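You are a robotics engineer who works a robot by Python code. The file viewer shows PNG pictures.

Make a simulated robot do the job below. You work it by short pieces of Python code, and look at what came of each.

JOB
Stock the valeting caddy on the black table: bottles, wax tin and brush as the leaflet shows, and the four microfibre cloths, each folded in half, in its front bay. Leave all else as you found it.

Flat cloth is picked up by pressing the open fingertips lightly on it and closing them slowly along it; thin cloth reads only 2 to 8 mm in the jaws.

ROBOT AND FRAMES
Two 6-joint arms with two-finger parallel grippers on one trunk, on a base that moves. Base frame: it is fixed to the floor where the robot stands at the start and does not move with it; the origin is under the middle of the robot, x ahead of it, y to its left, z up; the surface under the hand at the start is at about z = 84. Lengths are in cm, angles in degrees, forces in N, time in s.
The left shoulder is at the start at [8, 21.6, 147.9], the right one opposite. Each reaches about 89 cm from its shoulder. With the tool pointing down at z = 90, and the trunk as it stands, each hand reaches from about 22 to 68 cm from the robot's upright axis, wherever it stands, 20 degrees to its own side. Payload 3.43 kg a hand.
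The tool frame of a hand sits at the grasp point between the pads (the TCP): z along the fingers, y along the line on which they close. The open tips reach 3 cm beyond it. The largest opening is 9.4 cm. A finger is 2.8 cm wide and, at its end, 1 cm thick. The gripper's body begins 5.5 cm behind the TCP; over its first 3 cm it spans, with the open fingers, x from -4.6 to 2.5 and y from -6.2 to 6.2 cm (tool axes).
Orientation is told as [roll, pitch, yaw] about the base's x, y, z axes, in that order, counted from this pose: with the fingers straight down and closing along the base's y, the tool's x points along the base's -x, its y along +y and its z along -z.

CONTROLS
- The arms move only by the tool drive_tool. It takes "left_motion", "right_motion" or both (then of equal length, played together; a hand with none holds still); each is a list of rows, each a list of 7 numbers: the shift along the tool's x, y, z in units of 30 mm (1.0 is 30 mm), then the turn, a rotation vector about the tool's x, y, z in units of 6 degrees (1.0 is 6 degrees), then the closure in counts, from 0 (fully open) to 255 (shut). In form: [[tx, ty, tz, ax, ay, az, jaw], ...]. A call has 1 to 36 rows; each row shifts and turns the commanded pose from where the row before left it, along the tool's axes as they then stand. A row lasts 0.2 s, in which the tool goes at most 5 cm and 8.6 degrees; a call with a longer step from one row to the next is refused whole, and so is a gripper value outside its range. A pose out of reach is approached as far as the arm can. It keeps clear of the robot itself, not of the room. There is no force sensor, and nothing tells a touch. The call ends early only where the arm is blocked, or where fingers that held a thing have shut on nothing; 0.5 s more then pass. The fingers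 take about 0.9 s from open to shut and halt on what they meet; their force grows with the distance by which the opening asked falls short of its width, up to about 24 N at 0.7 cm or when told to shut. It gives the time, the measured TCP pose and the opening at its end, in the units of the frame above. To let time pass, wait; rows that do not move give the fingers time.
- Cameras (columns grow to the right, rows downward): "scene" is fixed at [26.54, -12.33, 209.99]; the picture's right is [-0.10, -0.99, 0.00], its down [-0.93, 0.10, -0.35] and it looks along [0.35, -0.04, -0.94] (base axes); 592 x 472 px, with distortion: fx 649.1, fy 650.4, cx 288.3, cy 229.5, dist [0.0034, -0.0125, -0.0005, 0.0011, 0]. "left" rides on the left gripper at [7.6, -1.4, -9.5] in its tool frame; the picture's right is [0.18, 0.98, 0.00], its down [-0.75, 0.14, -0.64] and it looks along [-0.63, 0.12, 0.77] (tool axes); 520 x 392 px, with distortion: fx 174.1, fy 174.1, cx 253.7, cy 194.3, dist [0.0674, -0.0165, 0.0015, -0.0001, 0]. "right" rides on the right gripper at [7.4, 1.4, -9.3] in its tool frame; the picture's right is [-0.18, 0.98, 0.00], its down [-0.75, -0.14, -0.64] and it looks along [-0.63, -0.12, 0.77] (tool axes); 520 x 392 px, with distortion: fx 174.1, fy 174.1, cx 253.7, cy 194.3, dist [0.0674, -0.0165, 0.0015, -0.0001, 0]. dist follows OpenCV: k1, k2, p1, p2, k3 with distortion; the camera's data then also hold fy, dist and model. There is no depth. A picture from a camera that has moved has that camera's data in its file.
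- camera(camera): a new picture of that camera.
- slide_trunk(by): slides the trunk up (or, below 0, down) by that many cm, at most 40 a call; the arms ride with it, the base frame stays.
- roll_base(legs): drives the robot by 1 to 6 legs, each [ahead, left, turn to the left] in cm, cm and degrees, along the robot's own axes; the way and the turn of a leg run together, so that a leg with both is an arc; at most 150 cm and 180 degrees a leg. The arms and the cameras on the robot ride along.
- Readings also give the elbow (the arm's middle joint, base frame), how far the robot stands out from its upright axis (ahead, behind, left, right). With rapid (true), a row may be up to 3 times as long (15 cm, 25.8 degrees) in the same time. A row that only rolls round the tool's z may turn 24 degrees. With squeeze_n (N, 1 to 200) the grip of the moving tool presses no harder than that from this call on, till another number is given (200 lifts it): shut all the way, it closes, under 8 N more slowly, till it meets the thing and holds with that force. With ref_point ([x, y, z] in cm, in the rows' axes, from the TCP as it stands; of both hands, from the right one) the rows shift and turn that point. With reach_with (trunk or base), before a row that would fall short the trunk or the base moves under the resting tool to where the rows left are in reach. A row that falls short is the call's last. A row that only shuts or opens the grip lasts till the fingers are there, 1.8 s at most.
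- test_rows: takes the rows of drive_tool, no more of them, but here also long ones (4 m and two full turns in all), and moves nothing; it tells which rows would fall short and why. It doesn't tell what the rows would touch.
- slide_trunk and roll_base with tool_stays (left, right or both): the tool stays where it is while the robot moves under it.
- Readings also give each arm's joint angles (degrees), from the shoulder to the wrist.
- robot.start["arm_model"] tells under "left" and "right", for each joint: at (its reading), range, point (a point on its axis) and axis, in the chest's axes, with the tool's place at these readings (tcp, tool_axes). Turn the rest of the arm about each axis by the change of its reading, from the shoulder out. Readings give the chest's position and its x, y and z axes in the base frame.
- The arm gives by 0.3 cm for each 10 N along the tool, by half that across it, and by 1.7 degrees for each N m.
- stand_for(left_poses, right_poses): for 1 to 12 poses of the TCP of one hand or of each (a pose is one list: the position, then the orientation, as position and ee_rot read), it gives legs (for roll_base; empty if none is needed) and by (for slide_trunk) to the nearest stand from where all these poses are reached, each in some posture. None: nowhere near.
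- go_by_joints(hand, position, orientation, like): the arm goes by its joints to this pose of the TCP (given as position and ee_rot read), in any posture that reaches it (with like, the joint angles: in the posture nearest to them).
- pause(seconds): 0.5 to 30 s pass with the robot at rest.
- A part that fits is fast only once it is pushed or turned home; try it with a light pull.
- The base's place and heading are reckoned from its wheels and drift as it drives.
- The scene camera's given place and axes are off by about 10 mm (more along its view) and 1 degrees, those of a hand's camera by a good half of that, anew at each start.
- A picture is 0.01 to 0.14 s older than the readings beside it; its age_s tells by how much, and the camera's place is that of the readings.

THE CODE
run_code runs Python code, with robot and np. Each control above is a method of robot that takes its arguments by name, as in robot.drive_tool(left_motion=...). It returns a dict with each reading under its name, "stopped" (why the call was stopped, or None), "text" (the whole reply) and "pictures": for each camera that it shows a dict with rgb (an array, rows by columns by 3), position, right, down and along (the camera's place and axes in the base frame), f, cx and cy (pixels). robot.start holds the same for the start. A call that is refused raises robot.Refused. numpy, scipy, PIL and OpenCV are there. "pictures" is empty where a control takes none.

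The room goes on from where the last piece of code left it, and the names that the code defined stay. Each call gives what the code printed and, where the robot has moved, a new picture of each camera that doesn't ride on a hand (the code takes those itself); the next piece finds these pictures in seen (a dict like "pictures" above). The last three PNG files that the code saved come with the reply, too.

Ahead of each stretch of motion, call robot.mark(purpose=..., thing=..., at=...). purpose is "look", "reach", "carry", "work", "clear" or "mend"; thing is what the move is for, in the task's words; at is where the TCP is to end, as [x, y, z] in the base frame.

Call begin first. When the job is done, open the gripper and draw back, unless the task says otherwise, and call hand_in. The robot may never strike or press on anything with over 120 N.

Request:
begin()

```text
The code runs in /workdir/runs/start0.
t: 0.0
left_position: [51.75, 12.23, 102.98]
left_ee_rot: [0.0, 0.0, 0.0]
left_grip_width: 9.4
left_joint angles: [-12.0, 16.9, 0.0, 96.4, 0.0, -113.3, 12.0]
left_elbow: [21.8, 18.6, 114.3]
right_position: [55.4, -27.95, 103.35]
right_ee_rot: [0.0, 0.0, 0.0]
right_grip_width: 9.4
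right_joint angles: [7.7, 21.8, 0.0, 89.7, 0.0, -111.5, -7.6]
right_elbow: [24.7, -23.8, 115.7]
trunk travel left (down, up): [-81.1, 2.9]
robot x, y, heading: [0.03, 0.35, -0.2]
stands out: [60.0, 33.0, 30.0, 34.0]
chest position: [0.04, -0.01, 147.92]
chest axes: [[1.0, 0.0, -0.0003], [0.0, 1.0, 0.0], [0.0003, 0.0, 1.0]]
at 0 s; pictures: scene
```

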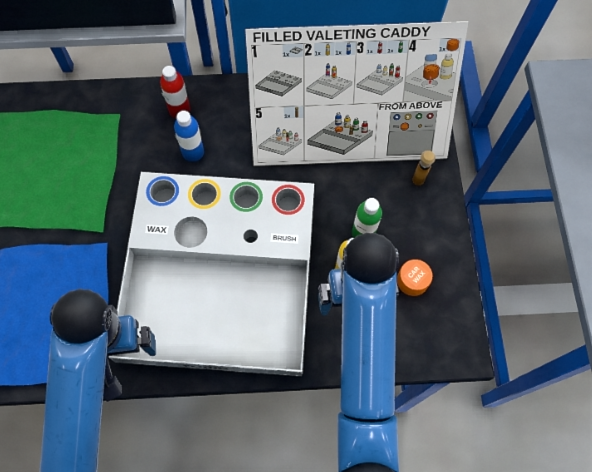

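```python
import cv2, json
from PIL import Image
print({k:v for k,v in robot.start.items() if k not in ('pictures','text')})
P0={}
for c in ['scene','left','right']:
    r=robot.camera(camera=c)
    P0[c]=r['pictures'][c]
    print(c,{k:v for k,v in P0[c].items() if k!='rgb'})
def save(a,name,s=1,box=None):
    if box: a=a[box[1]:box[3],box[0]:box[2]]
    im=Image.fromarray(a)
    im=im.resize((int(im.width*s),int(im.height*s)),Image.BICUBIC)
    im.save(name)
save(P0['scene']['rgb'],'leaf.png',5,(235,10,480,175))
save(P0['left']['rgb'],'l.png',2)
save(P0['right']['rgb'],'r.png',2)
```

```text
{'stopped': None, 't': 0.0, 'left_position': [51.75, 12.23, 102.98], 'left_ee_rot': [0.0, 0.0, 0.0], 'left_grip_width': 9.4, 'left_joint angles': [-12.0, 16.9, 0.0, 96.4, 0.0, -113.3, 12.0], 'left_elbow': [21.8, 18.6, 114.3], 'right_position': [55.4, -27.95, 103.35], 'right_ee_rot': [0.0, 0.0, 0.0], 'right_grip_width': 9.4, 'right_joint angles': [7.7, 21.8, 0.0, 89.7, 0.0, -111.5, -7.6], 'right_elbow': [24.7, -23.8, 115.7], 'trunk travel left (down, up)': [-81.1, 2.9], 'robot x, y, heading': [0.03, 0.35, -0.2], 'stands out': [60.0, 33.0, 30.0, 34.0], 'chest position': [0.04, -0.01, 147.92], 'chest axes': [[1.0, 0.0, -0.0003], [0.0, 1.0, 0.0], [0.0003, 0.0, 1.0]], 'arm_model': {'left': {'at': [-12.04, 16.91, 0.0, 96.41, 0.01, -113.32, 12.02], 'range': [[-107.0, 107.0], [-66.0, 124.0], [0.0, 0.0], [2.0, 147.0], [-164.0, 164.0], [-115.0, 115.0], [-172.0, 172.0]], 'point': [[7.96, 21.57, 10.21], [7.96, 21.57, 0.02], [11.06, 20.91, -10.38], [21.75, 18.63, -33.57], [32.31, 16.38, -32.95], [51.7, 12.24, -24.39], [51.7, 12.24, -31.39]], 'axis': [[-0.0003, 0.0, 1.0], [-0.2085, -0.978, 0.0], [0.0, 0.0, 0.0], [-0.2085, -0.978, 0.0], [-0.898, 0.1915, -0.3961], [-0.2086, -0.978, 0.0002], [-0.0002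, 0.0003, 1.0]], 'slides': [False, False, False, False, False, False, False], 'tcp': [51.7, 12.24, -44.89], 'tool_axes': [[-1.0, 0.0004, -0.0002], [0.0004, 1.0, -0.0003], [0.0002, -0.0003, -1.0]]}, 'right': {'at': [7.68, 21.8, 0.0, 89.74, 0.02, -111.52, -7.62], 'range': [[-107.0, 107.0], [-66.0, 124.0], [0.0, 0.0], [2.0, 147.0], [-164.0, 164.0], [-115.0, 115.0], [-172.0, 172.0]], 'point': [[7.96, -21.56, 10.21], [7.96, -21.56, 0.02], [11.97, -22.1, -10.07], [24.72, -23.82, -32.25], [35.43, -25.26, -31.96], [55.33, -27.95, -24.02], [55.34, -27.94, -31.02]], 'axis': [[0.0003, 0.0, -1.0], [-0.1337, -0.991, 0.0], [0.0, 0.0, 0.0], [-0.1337, -0.991, 0.0], [0.9217, -0.1243, 0.3674], [-0.1335, -0.991, -0.0004], [0.0006, 0.0003, -1.0]], 'slides': [False, False, False, False, False, False, False], 'tcp': [55.35, -27.94, -44.52], 'tool_axes': [[-1.0, 0.0009, -0.0006], [0.0009, 1.0, 0.0003], [0.0006, 0.0003, -1.0]]}}}
scene {'position': array([ 26.54, -12.33, 209.99]), 'right': array([-0.104 , -0.9946,  0.    ]), 'down': array([-0.93  ,  0.0972, -0.3546]), 'along': array([ 0.3526, -0.0369, -0.935 ]), 'f': 649.1, 'cx': 288.3, 'cy': 229.5, 'fy': 650.4, 'dist': array([ 0.0034, -0.0125, -0.0005,  0.0011,  0.    ]), 'model': 'radial', 'age_s': 0.1}
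left {'position': array([ 44.2 ,  10.76, 112.44]), 'right': array([-1.848e-01,  9.828e-01,  1.000e-04]), 'down': array([0.7544, 0.1419, 0.641 ]), 'along': array([ 0.6299,  0.1185, -0.7675]), 'f': 174.1, 'cx': 253.7, 'cy': 194.3, 'fy': 174.1, 'dist': array([ 0.0674, -0.0165,  0.0015, -0.0001,  0.    ]), 'model': 'radial', 'age_s': 0.02}
right {'position': array([ 48.02, -26.5 , 112.63]), 'right': array([1.838e-01, 9.829e-01, 3.000e-04]), 'down': array([ 0.7543, -0.1412,  0.6411]), 'along': array([ 0.6303, -0.1176, -0.7674]), 'f': 174.1, 'cx': 253.7, 'cy': 194.3, 'fy': 174.1, 'dist': array([ 0.0674, -0.0165,  0.0015, -0.0001,  0.    ]), 'model': 'radial', 'age_s': 0.041}
at 0 s; pictures: leaf.png, l.png, r.png
```

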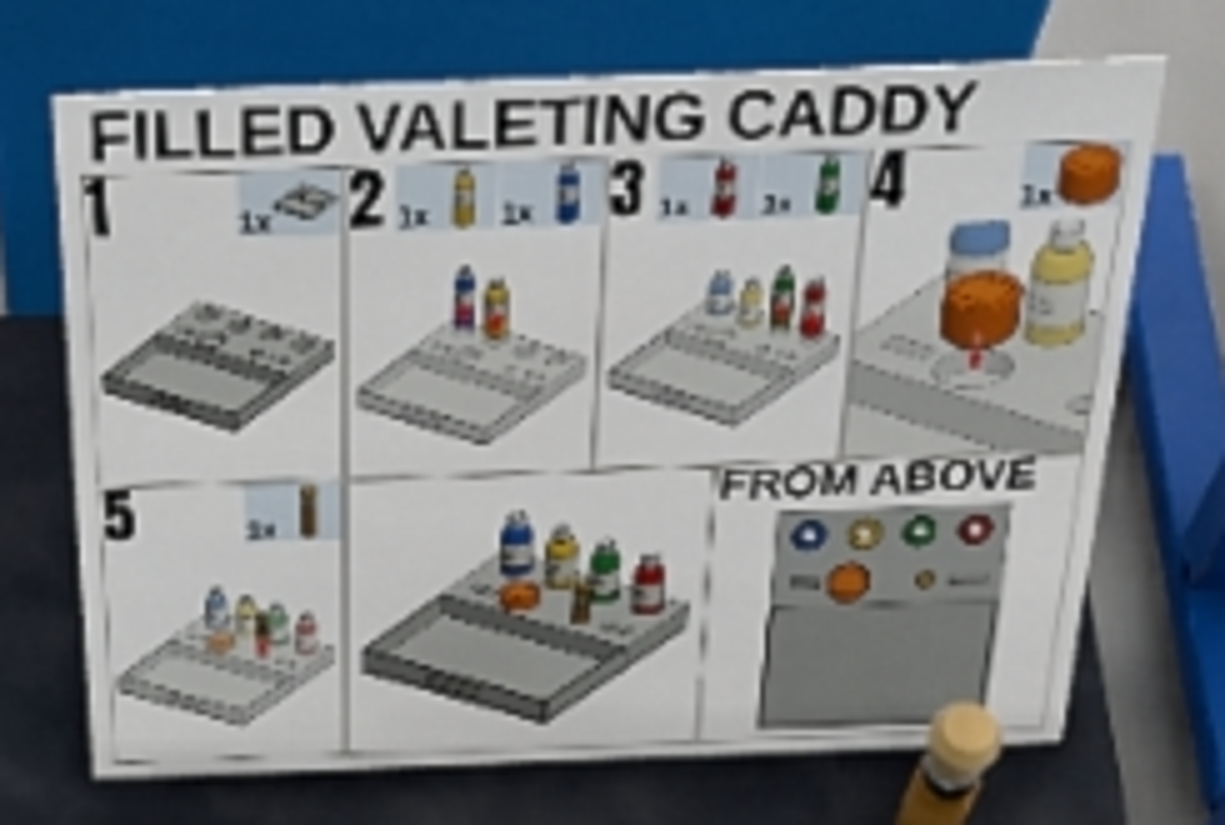

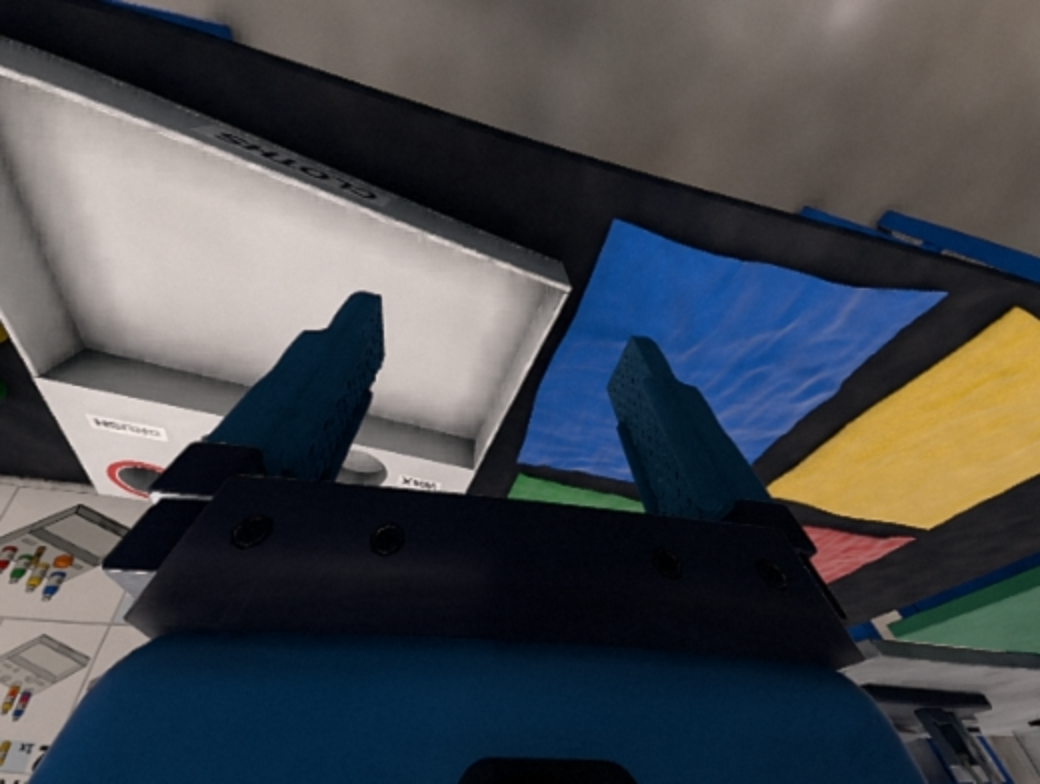

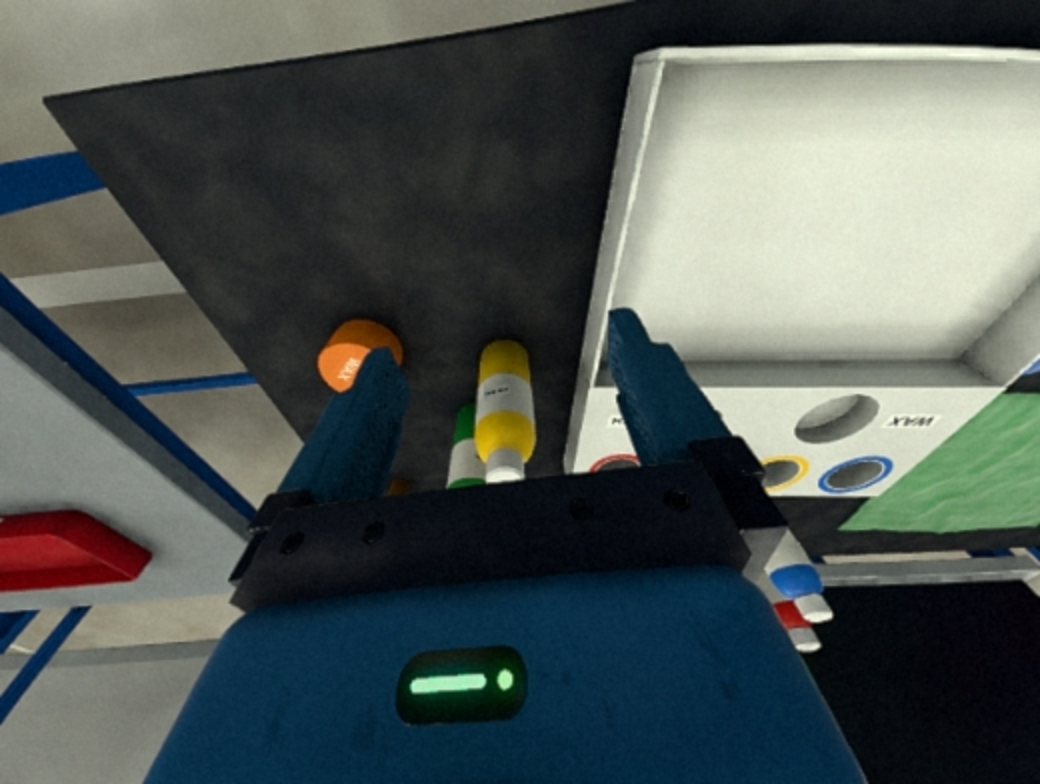

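```python
from scipy.spatial.transform import Rotation as Rot
def K(p): return np.array([[p['f'],0,p['cx']],[0,p['fy'],p['cy']],[0,0,1.]])
def Rc(p): return np.array([p['right'],p['down'],p['along']]).T
def ray(p,uv):
    n=cv2.undistortPoints(np.array([[uv]],float),K(p),np.array(p['dist'],float))[0,0]
    d=Rc(p)@np.array([n[0],n[1],1.]); return np.array(p['position'],float),d/np.linalg.norm(d)
def onz(p,uv,z):
    o,d=ray(p,uv); return o+d*(z-o[2])/d[2]
def proj(p,X):
    X=np.atleast_2d(np.array(X,float)); Y=(X-p['position'])@Rc(p)
    return cv2.projectPoints(Y,np.zeros(3),np.zeros(3),K(p),np.array(p['dist'],float))[0][:,0]
def tri(obs):
    A=np.zeros((3,3));b=np.zeros(3)
    for p,uv in obs:
        o,d=ray(p,uv);M=np.eye(3)-np.outer(d,d);A+=M;b+=M@o
    X=np.linalg.solve(A,b)
    return X,[np.round(proj(p,X)[0]-uv,1) for p,uv in obs]
from PIL import ImageDraw
def zoom(p,name,box=None,s=3,pts=None,step=20,gain=1.0):
    a=p['rgb'] if isinstance(p,dict) else p
    if gain!=1.0: a=(255*(a/255.)**(1/gain)).astype(np.uint8)
    if box is None: box=(0,0,a.shape[1],a.shape[0])
    im=Image.fromarray(a[box[1]:box[3],box[0]:box[2]]); im=im.resize((int(im.width*s),int(im.height*s)),Image.BICUBIC)
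    d=ImageDraw.Draw(im)
    for u in range((box[0]//step+1)*step,box[2],step):
        x=(u-box[0]+.5)*s; d.line([x,0,x,8],fill=(255,0,255)); d.text((x+2,8),str(u),fill=(255,0,255))
    for v in range((box[1]//step+1)*step,box[3],step):
        y=(v-box[1]+.5)*s; d.line([0,y,8,y],fill=(255,0,255)); d.text((10,y-4),str(v),fill=(255,0,255))
    if pts is not None:
        for u,v in pts:
            x=(u-box[0]+.5)*s;y=(v-box[1]+.5)*s; d.ellipse([x-2,y-2,x+2,y+2],fill=(255,0,255))
    im.save(name)
np.set_printoptions(precision=2,suppress=True)
zoom(P0['scene'],'a.png',(100,50,340,270),5)
zoom(P0['scene'],'b.png',(290,130,510,400),4,gain=1.3)
zoom(P0['right'],'c.png',(140,0,520,340),3,gain=1.2)
```

```text
at 0 s; pictures: a.png, b.png, c.png
```

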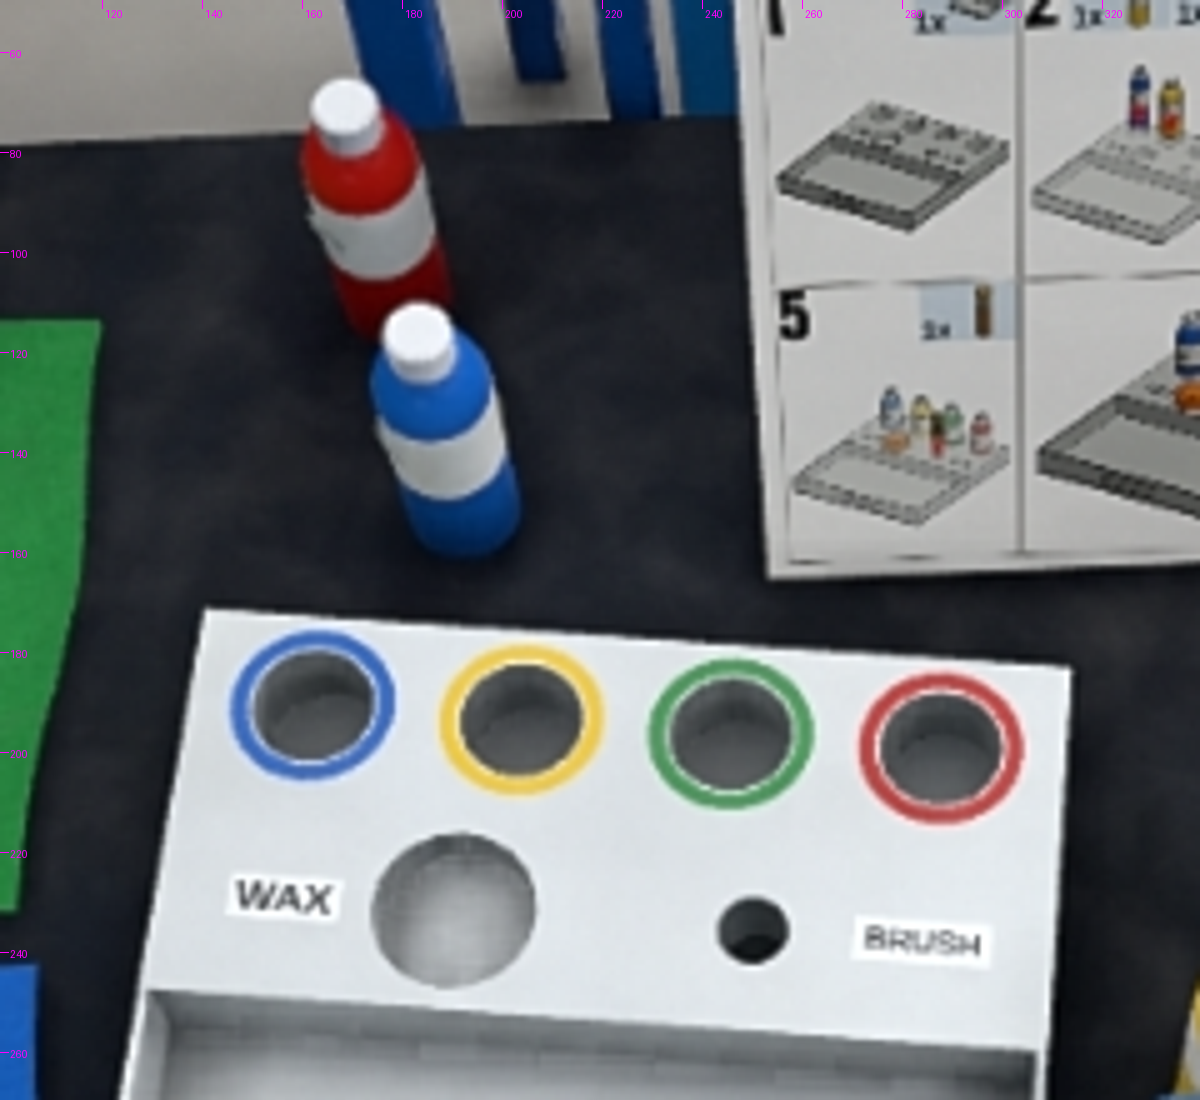

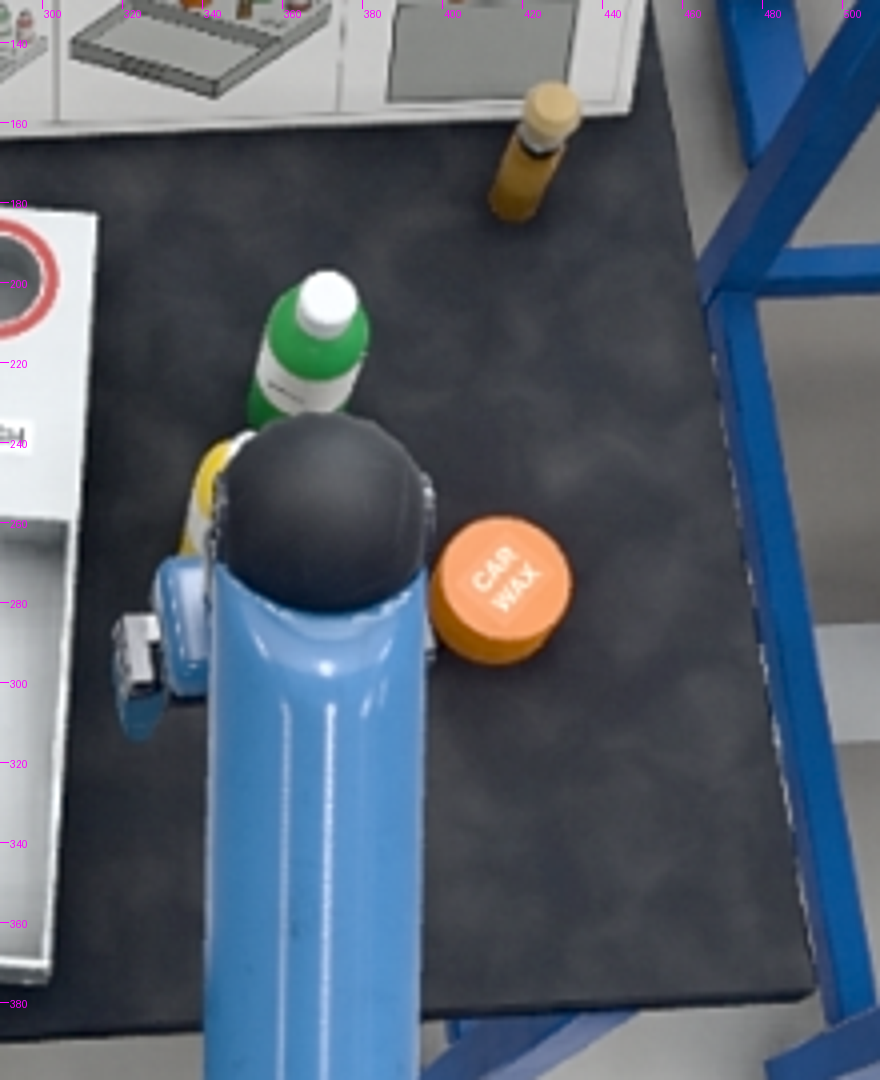

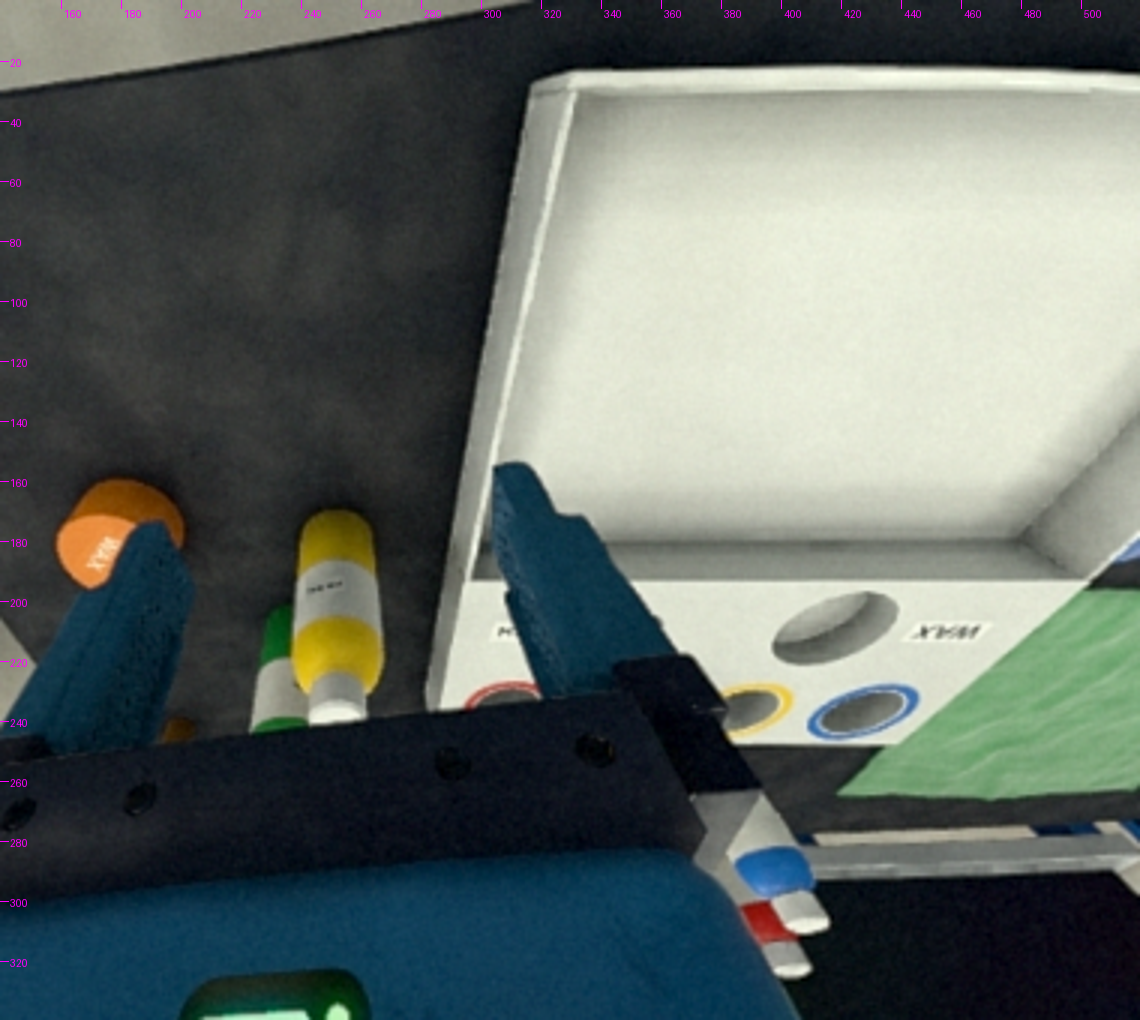

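```python
zoom(P0['left'],'a.png',(0,0,300,280),4,gain=1.3)
zoom(P0['left'],'b.png',(230,80,520,340),4,gain=1.3)
zoom(P0['scene'],'c.png',(0,90,330,420),3.5,gain=1.2)
S,L,R=P0['scene'],P0['left'],P0['right']
print('wax',tri([(S,(190.2,231)),(R,(417.7,208.3))]))
print('blue hole',tri([(S,(162.2,190.5)),(R,(427.3,236.3))]))
print('blue cap',tri([(S,(183.3,116.3)),(R,(407.3,307.5))]))
print('red cap',tri([(S,(168.3,70.7)),(R,(403.5,322.5))]))
print('deck fl',tri([(S,(140.2,171)),(R,(438.7,247))]))
print('deck nr',tri([(S,(306.3,259.4)),(R,(296.5,192.4))]))
print('deck nl',tri([(S,(128.6,247.2)),(R,(500.5,192.7))]))
print('table corner',tri([(S,(493,377.5)),(R,(22,48.5))]))
print('green cloth corner',tri([(S,(119.7,113.3)),(R,(418.5,264))]))
```

```text
wax (array([76.35,  1.36, 87.04]), [array([ 5.7, -8.4]), array([ 9.6, -8.3])])
blue hole (array([85.8 ,  6.48, 87.24]), [array([ 6.5, -8. ]), array([ 9.3, -6.6])])
blue cap (array([96.23, -0.31, 97.51]), [array([ 8.6, -6.3]), array([10. , -4.2])])
red cap (array([107.18,   2.25,  97.43]), [array([ 8.5, -5.7]), array([ 8.5, -3.2])])
deck fl (array([90.93, 10.92, 87.  ]), [array([ 6.7, -8.1]), array([ 9.2, -6.1])])
deck nr (array([ 65.7 , -21.46,  91.01]), [array([ 7.9, -4.6]), array([10.1, -6. ])])
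deck nl (array([74.87, 14.22, 86.38]), [array([  4.8, -10.5]), array([ 12.1, -11.3])])
table corner (array([ 41.85, -54.2 ,  82.91]), [array([ 2.3, -9.6]), array([ -5.3, -19. ])])
green cloth corner (array([108.1 ,  15.88,  82.43]), [array([ 7.3, -7.2]), array([ 7.3, -4.2])])
at 0 s; pictures: a.png, b.png, c.png
```

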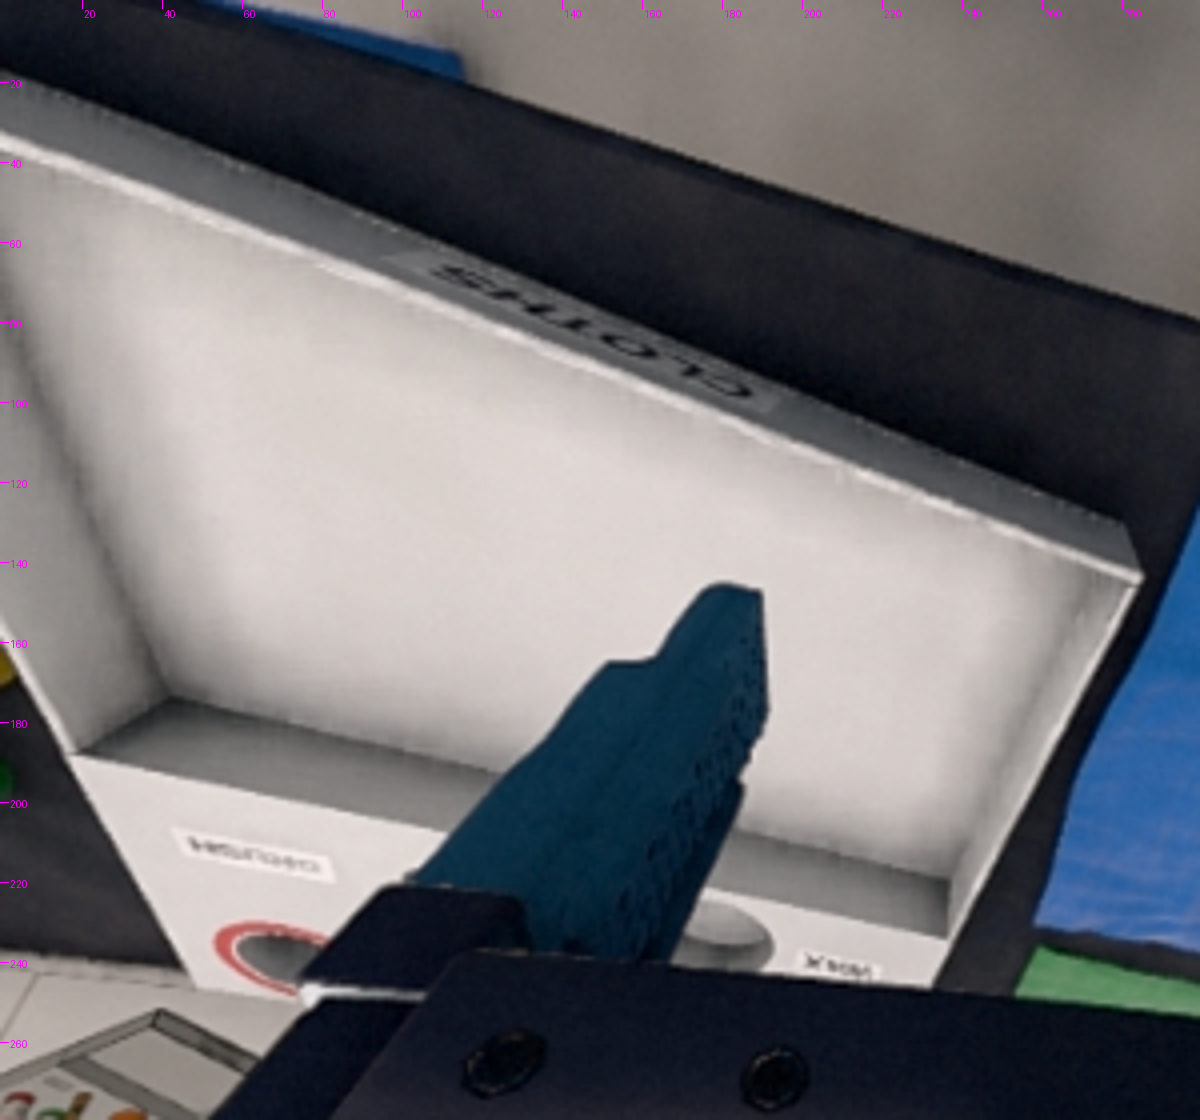

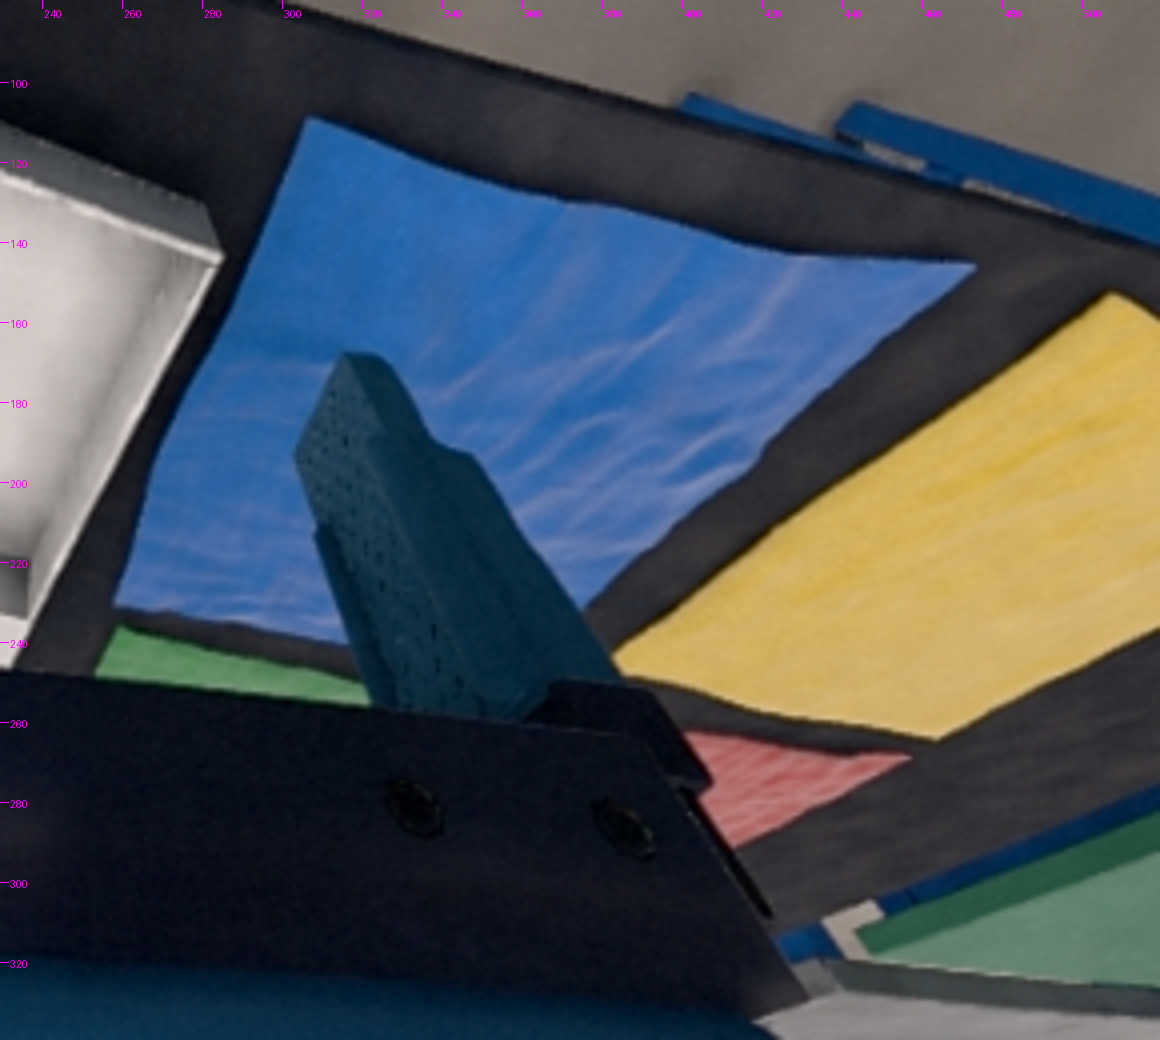

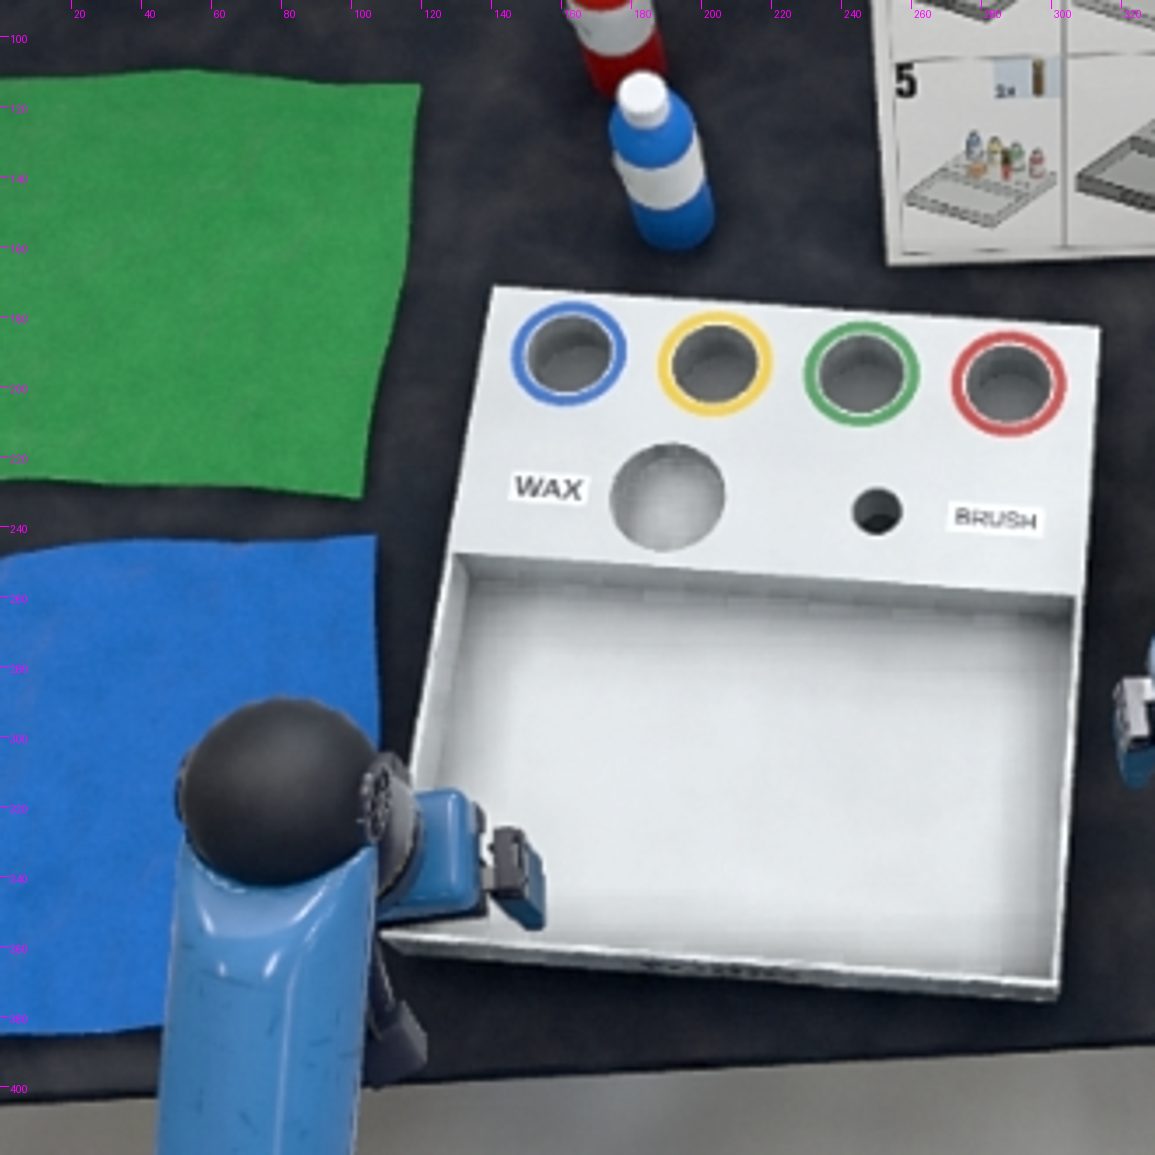

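```python
R0=np.diag([-1.,1,-1])
def Rtool(rpy): return Rot.from_euler('xyz',rpy,degrees=True).as_matrix()@R0
def rpy(Rm): return Rot.from_matrix(Rm@R0.T).as_euler('xyz',degrees=True)
st=robot.start
def tp(h,r=st): return np.array(r[h+'_position']),Rtool(r[h+'_ee_rot'])
for h,p in (('left',L),('right',R)):
    t,Rm=tp(h)
    pts=[t+Rm@np.array([x,y,3]) for x in(-1.4,1.4) for y in (-5.7,-4.7,4.7,5.7)]
    zoom(p,h+'.png',(130,130,400,270),4.5,pts=proj(p,pts),gain=2.0,step=10)
pts=[]
for h in('left','right'):
    t,Rm=tp(h); pts+=[t+Rm@np.array([x,y,3]) for x in(-1.4,1.4) for y in (-5.7,-4.7,4.7,5.7)]
zoom(S,'s.png',(110,265,360,380),5,pts=proj(S,pts),gain=1.4,step=10)
```

```text
at 0 s; pictures: left.png, right.png, s.png
```

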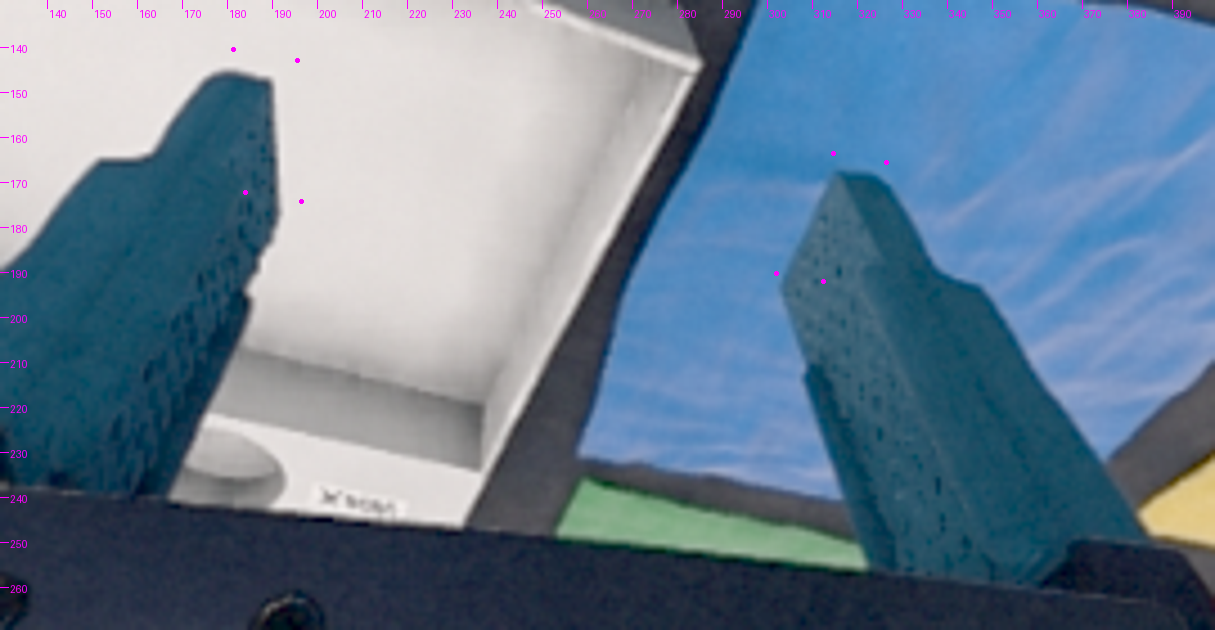

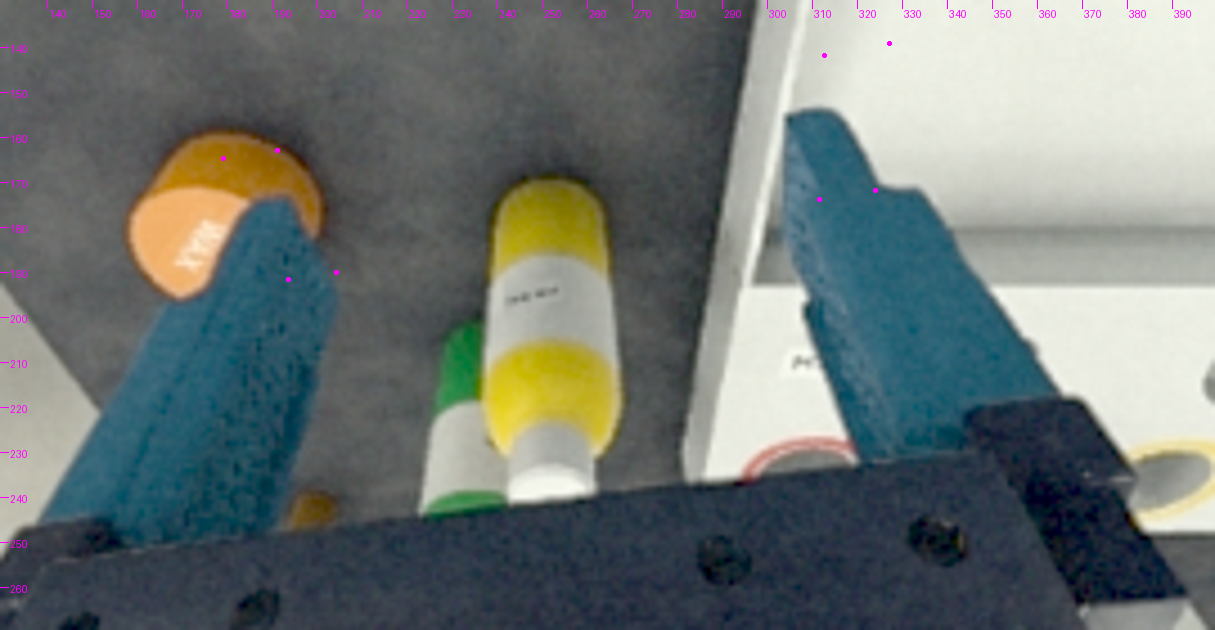

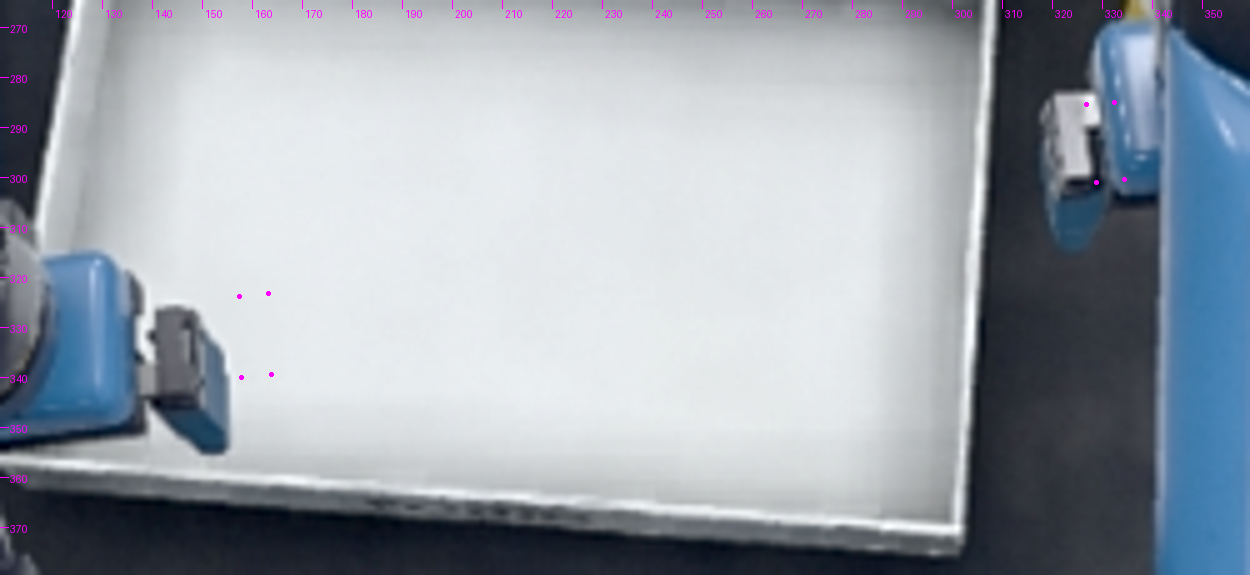

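```python
from scipy.optimize import least_squares
# views: name -> dict(pic, cam, tcp, Rt, epoch)
V={}
def addview(name,cam,pic,r,epoch=0):
    v=dict(pic=pic,cam=cam,epoch=epoch)
    for h in('left','right'): v[h]=tp(h,r)
    V[name]=v
addview('S0','scene',S,st);addview('L0','left',L,st);addview('R0','right',R,st)
OBS=[]  # (view, point, uv, sigma)
def ob(v,**k):
    for n,uv in k.items():
        OBS[:]=[o for o in OBS if not(o[0]==v and o[1]==n)]
        OBS.append((v,n,np.array(uv[:2],float),uv[2] if len(uv)>2 else 0.5))
ob('S0',d_wax=(190.3,231),d_blue=(162.2,190.5),d_yel=(203.9,193.2),d_green=(245.8,195.9),d_red=(287.8,198.8),d_brush=(250.2,235.3),
   d_fl=(140.4,171),d_fr=(313.7,182.6),d_nr=(306.3,259.4),d_nl=(128.9,247.2),d_frontl=(108.3,356.0,1),d_frontr=(301.4,371.0,.8),
   capblue=(183.3,116.3),capred=(168.3,70.7),t_corner=(493,377,1),t_gfar=(119.5,113.3),t_gnear=(102.7,231.3),t_bfar=(106.8,242.2),waxtop=(415.7,273.7))
ob('R0',d_wax=(417.7,208.5),d_blue=(427,236.5),d_fl=(438.7,247),d_nr=(296.5,192.4),d_nl=(500.5,192.7,1),d_frontr=(329.5,27.5,1.5),
   capblue=(407.3,307.5,.8),capred=(403.5,322.5,.8),t_corner=(22,48.5,1),t_gfar=(418.5,264,1),waxtop=(175,183,1.5))
ob('L0',d_nr=(19.5,187,1),d_nl=(236,233.6),d_frontl=(284.7,143.3),t_gnear=(258.8,235.5),t_bfar=(258,230.7),d_red=(72,239.5,2))
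# gripper features
GOB=[('L0','left','tipn',-1,(189.8,147.2),.7),('L0','left','tipf',-1,(191.3,177.5),1.2),('L0','left','tipn',1,(315.8,167.5),.7),('L0','left','tipf',1,(303.2,193.3),1),
 ('R0','right','tipn',-1,(193.8,173.3),.8),('R0','right','tipf',-1,(204.3,196.5),1.5),('R0','right','tipn',1,(304,155),.7),('R0','right','tipf',1,(303.7,185),2),
 ('L0','left','s2',-1,(125.5,264.8),1),('L0','left','s1',-1,(193.2,268.5),1),('L0','left','s1',1,(332.8,281.2),1),('L0','left','s2',1,(385.8,286.3),1),
 ('R0','right','s2',-1,(146,271.3),1),('R0','right','s1',-1,(186.5,265.3),1),('R0','right','s1',1,(290.3,253.5),1),('R0','right','s2',1,(337.8,248.8),1),
 ('S0','left','tipm',-1,(152.3,354.7),.8),('S0','right','tipm',1,(324.2,314),.8)]
CAL={'scene':np.zeros(6),'left':np.zeros(6),'right':np.zeros(6)}
EP={0:np.zeros(3)}
PT={}
G=dict(a=1.3,xs=2.5,zs=-6.,y1=1.5,y2=3.,zd=89.,zt=84.)
def epT(e,c):  # told frame -> room frame ; rotation about (60,20)
    Rz=Rot.from_euler('z',e[2],degrees=True).as_matrix(); o=np.array([60,20,0.])
    return Rz, o-Rz@o+np.array([e[0],e[1],0])
def corr(pic,cam,cal=None,e=None):
    c=(cal or CAL)[cam]; Rm=Rc(pic)
    U,_,Vt=np.linalg.svd(Rm);Rm=U@Vt
    pos=np.array(pic['position'])+Rm@c[:3]; Rn=Rm@Rot.from_rotvec(np.radians(c[3:])).as_matrix()
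    if e is not None and cam!='scene':
        Rz,t=epT(e,None); pos=Rz@pos+t; Rn=Rz@Rn
    q=dict(pic); q.update(position=pos,right=Rn[:,0],down=Rn[:,1],along=Rn[:,2]); return q
def cv(name): v=V[name]; return corr(v['pic'],v['cam'],e=EP[v['epoch']])
def gpt(k,s,g):
    return {'tipn':(g['a'],4.7*s,3),'tipf':(-g['a'],4.7*s,3),'tipm':(g['a'],5.2*s,2.9),'s1':(g['xs'],g['y1']*s,g['zs']),'s2':(g['xs'],g['y2']*s,g['zs'])}[k]
def BA(verbose=True):
    names=sorted({o[1] for o in OBS})
    for n in names:
        if n not in PT:
            os_=[(cv(o[0]),o[2]) for o in OBS if o[1]==n]
            PT[n]=onz(*os_[0],G['zd'] if n.startswith('d_') else G['zt']) if (n[:2] in('d_','t_') or len(os_)<2) else tri(os_)[0]
    gk=list(G); eps=[e for e in EP if e!=0]
    x0=np.concatenate([CAL['scene'],CAL['left'],CAL['right'],[G[k] for k in gk]]+[EP[e] for e in eps]+[PT[n] for n in names])
    def un(x):
        cal={'scene':x[:6],'left':x[6:12],'right':x[12:18]}; g=dict(zip(gk,x[18:18+len(gk)])); i=18+len(gk)
        ep={0:np.zeros(3)}
        for e in eps: ep[e]=x[i:i+3]; i+=3
        return cal,g,ep,dict(zip(names,x[i:].reshape(-1,3)))
    def res(x,det=False):
        cal,g,ep,pt=un(x); cs={n:corr(v['pic'],v['cam'],cal,ep[v['epoch']]) for n,v in V.items()}
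        r=[];D=[]
        for vn in V:
            os_=[o for o in OBS if o[0]==vn]
            if os_:
                uv=proj(cs[vn],[pt[o[1]] for o in os_])
                for o,u in zip(os_,uv): r+=list((u-o[2])/o[3]); D.append((vn,o[1],u-o[2],o[3]))
        for vn,h,k,s,uv,sg in GOB:
            t,Rm=V[vn][h]; X=t+Rm@np.array(gpt(k,s,g) if isinstance(k,str) else k); Rz,tt=epT(ep[V[vn]['epoch']],None)
            d=proj(cs[vn],Rz@X+tt)[0]-uv; r+=list(d/sg); D.append((vn,(h,k,s),d,sg))
        r+=list(cal['scene']/np.array([1,1,1.5,1,1,1]))+list(cal['left']/.6)+list(cal['right']/.6)
        r+=[(g['a']-1.3)/.1,(g['xs']-2.5)/.5,(g['zs']+6)/1,(g['zt']-84)/1]
        for e in eps: r+=list(ep[e]/np.array([2,2,2]))
        for n in names:
            if n.startswith('d_'): r.append((pt[n][2]-g['zd'])/.03)
            elif n.startswith('t_'): r.append((pt[n][2]-g['zt'])/.2)
            else: r.append((pt[n][2]-92)/30)
        return D if det else np.array(r)
    s=least_squares(res,x0,loss='soft_l1',f_scale=2.)
    cal,g,ep,pt=un(s.x); CAL.update(cal);G.update(g);EP.update(ep);PT.update(pt)
    C=np.linalg.pinv(s.jac.T@s.jac); sd=un(np.sqrt(np.diag(C)))
    if verbose:
        print('cost',s.cost); print(CAL); print({k:round(v,2) for k,v in G.items()}, 'sd zd',round(sd[1]['zd'],2)); print(EP)
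        for n in names: print(n,PT[n],sd[3][n])
        for d in res(s.x,True):
            if np.abs(d[2]).max()>2*d[3]: print('  res',d)
BA()
```

```text
cost 18.030699157709353
{'scene': array([ 0.4 , -0.79,  0.67,  0.77,  0.53,  0.49]), 'left': array([ 0.08, -0.32,  0.76,  0.31,  0.23,  0.42]), 'right': array([ 0.17, -0.56, -1.25,  0.16,  0.29,  0.17])}
{'a': np.float64(1.32), 'xs': np.float64(2.24), 'zs': np.float64(-6.1), 'y1': np.float64(2.14), 'y2': np.float64(3.9), 'zd': np.float64(88.16), 'zt': np.float64(83.46)} sd zd 0.19
{0: array([0., 0., 0.])}
capblue [97.48 -0.66 98.04] [0.33 0.18 0.26]
capred [108.54   1.82  98.02] [0.42 0.2  0.3 ]
d_blue [86.5   5.83 88.17] [0.29 0.16 0.19]
d_brush [ 74.65 -11.3   88.16] [0.22 0.14 0.19]
d_fl [91.45 10.11 88.16] [0.33 0.18 0.19]
d_fr [ 84.79 -25.46  88.16] [0.28 0.18 0.19]
d_frontl [53.58 17.2  88.16] [0.12 0.11 0.19]
d_frontr [ 46.99 -18.2   88.16] [0.13 0.12 0.19]
d_green [ 83.37 -11.21  88.16] [0.27 0.15 0.19]
d_nl [74.88 12.87 88.16] [0.24 0.14 0.19]
d_nr [ 68.36 -21.86  88.16] [0.18 0.1  0.19]
d_red [ 81.74 -19.73  88.16] [0.26 0.16 0.19]
d_wax [76.84  0.66 88.16] [0.23 0.13 0.19]
d_yel [84.95 -2.71 88.16] [0.28 0.15 0.19]
t_bfar [78.31 18.42 83.66] [0.32 0.18 0.33]
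t_corner [ 42.3  -54.73  83.37] [0.18 0.32 0.3 ]
t_gfar [108.98  15.18  83.41] [0.51 0.25 0.31]
t_gnear [80.85 19.23 83.4 ] [0.33 0.19 0.31]
waxtop [ 63.14 -43.01  87.39] [0.37 0.34 0.97]
at 0 s; pictures: none, as the robot has not moved
```

```python
def ortho(p,z,xr,yr,s=8,name=None,gain=1.2,pts=None,step=5):
    xs=np.arange(xr[1],xr[0],-1/s);ys=np.arange(yr[1],yr[0],-1/s)
    X=np.stack(list(np.meshgrid(xs,ys,indexing='ij'))+[np.full((len(xs),len(ys)),z)],-1).reshape(-1,3)
    Y=(X-p['position'])@Rc(p); ok=Y[:,2]>1e-3
    x=Y[:,0]/np.where(ok,Y[:,2],1);y=Y[:,1]/np.where(ok,Y[:,2],1);r2=x*x+y*y;k1,k2,p1,p2,k3=p['dist']
    f=1+k1*r2+k2*r2*r2;u=(x*f+2*p1*x*y+p2*(r2+2*x*x))*p['f']+p['cx'];v=(y*f+p1*(r2+2*y*y)+2*p2*x*y)*p['fy']+p['cy']
    ok&=r2<4.2;u[~ok]=-10
    a=cv2.remap(p['rgb'],u.reshape(len(xs),-1).astype('f4'),v.reshape(len(xs),-1).astype('f4'),cv2.INTER_CUBIC)
    if name:
        im=Image.fromarray((255*(a/255.)**(1/gain)).astype(np.uint8));d=ImageDraw.Draw(im)
        for gx in range(int(np.ceil(xr[0]/step))*step,int(xr[1])+1,step):
            d.text((2,(xr[1]-gx)*s-5),str(gx),fill=(255,0,255))
            for gy in range(int(np.ceil(yr[0]/step))*step,int(yr[1])+1,step):
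                c=((yr[1]-gy)*s,(xr[1]-gx)*s); d.line([c[0]-2,c[1],c[0]+2,c[1]],fill=(255,0,255)); d.line([c[0],c[1]-2,c[0],c[1]+2],fill=(255,0,255))
        for gy in range(int(np.ceil(yr[0]/step))*step,int(yr[1])+1,step): d.text(((yr[1]-gy)*s-5,2),str(gy),fill=(255,0,255))
        if pts is not None:
            for q in pts:
                c=((yr[1]-q[1])*s,(xr[1]-q[0])*s); d.ellipse([c[0]-3,c[1]-3,c[0]+3,c[1]+3],outline=(0,255,255))
        im.save(name)
    return a
Sc,Lc,Rr=cv('S0'),cv('L0'),cv('R0')
ortho(Sc,83.5,(30,125),(-70,50),9,'a.png')
ortho(Lc,83.5,(25,120),(-20,110),9,'b.png')
print('blue',[onz(Lc,u,83.6) for u in [(306.5,108.3),(473.5,145.7),(258,230.7)]])
print('yellow',[onz(Lc,u,83.6) for u in [(507,152),(464.5,264)]])
print('red',[onz(Lc,u,83.6) for u in [(457.5,268.5)]])
print('green cap',onz(Sc,(371.2,203.8),98.0),'brush',[onz(Sc,(427.3,156.3),z) for z in (92,94,96)],onz(Sc,(417.5,179.5),83.5))
print('leaflet',onz(Sc,(253.3,165),83.5),onz(Sc,(447,157.5),83.5))
print('yel',onz(Rr,(251.5,168.5),83.5),onz(Rr,(252,232.5),98))
```

```text
blue [array([49.69, 19.96, 83.6 ]), array([50.69, 48.7 , 83.6 ]), array([78.64, 18.54, 83.6 ])]
yellow [array([50.68, 55.14, 83.6 ]), array([82.03, 80.08, 83.6 ])]
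red [array([84.59, 80.4 , 83.6 ])]
green cap [ 74.56 -34.6   98.  ] brush [array([ 86.23, -48.85,  92.  ]), array([ 85.24, -48.24,  94.  ]), array([ 84.24, -47.63,  96.  ])] [ 85.19 -48.27  83.5 ]
leaflet [ 92.66 -13.44  83.5 ] [ 89.7  -55.68  83.5 ]
yel [ 64.56 -29.66  83.5 ] [ 66.01 -29.82  98.  ]
at 0 s; pictures: a.png, b.png
```

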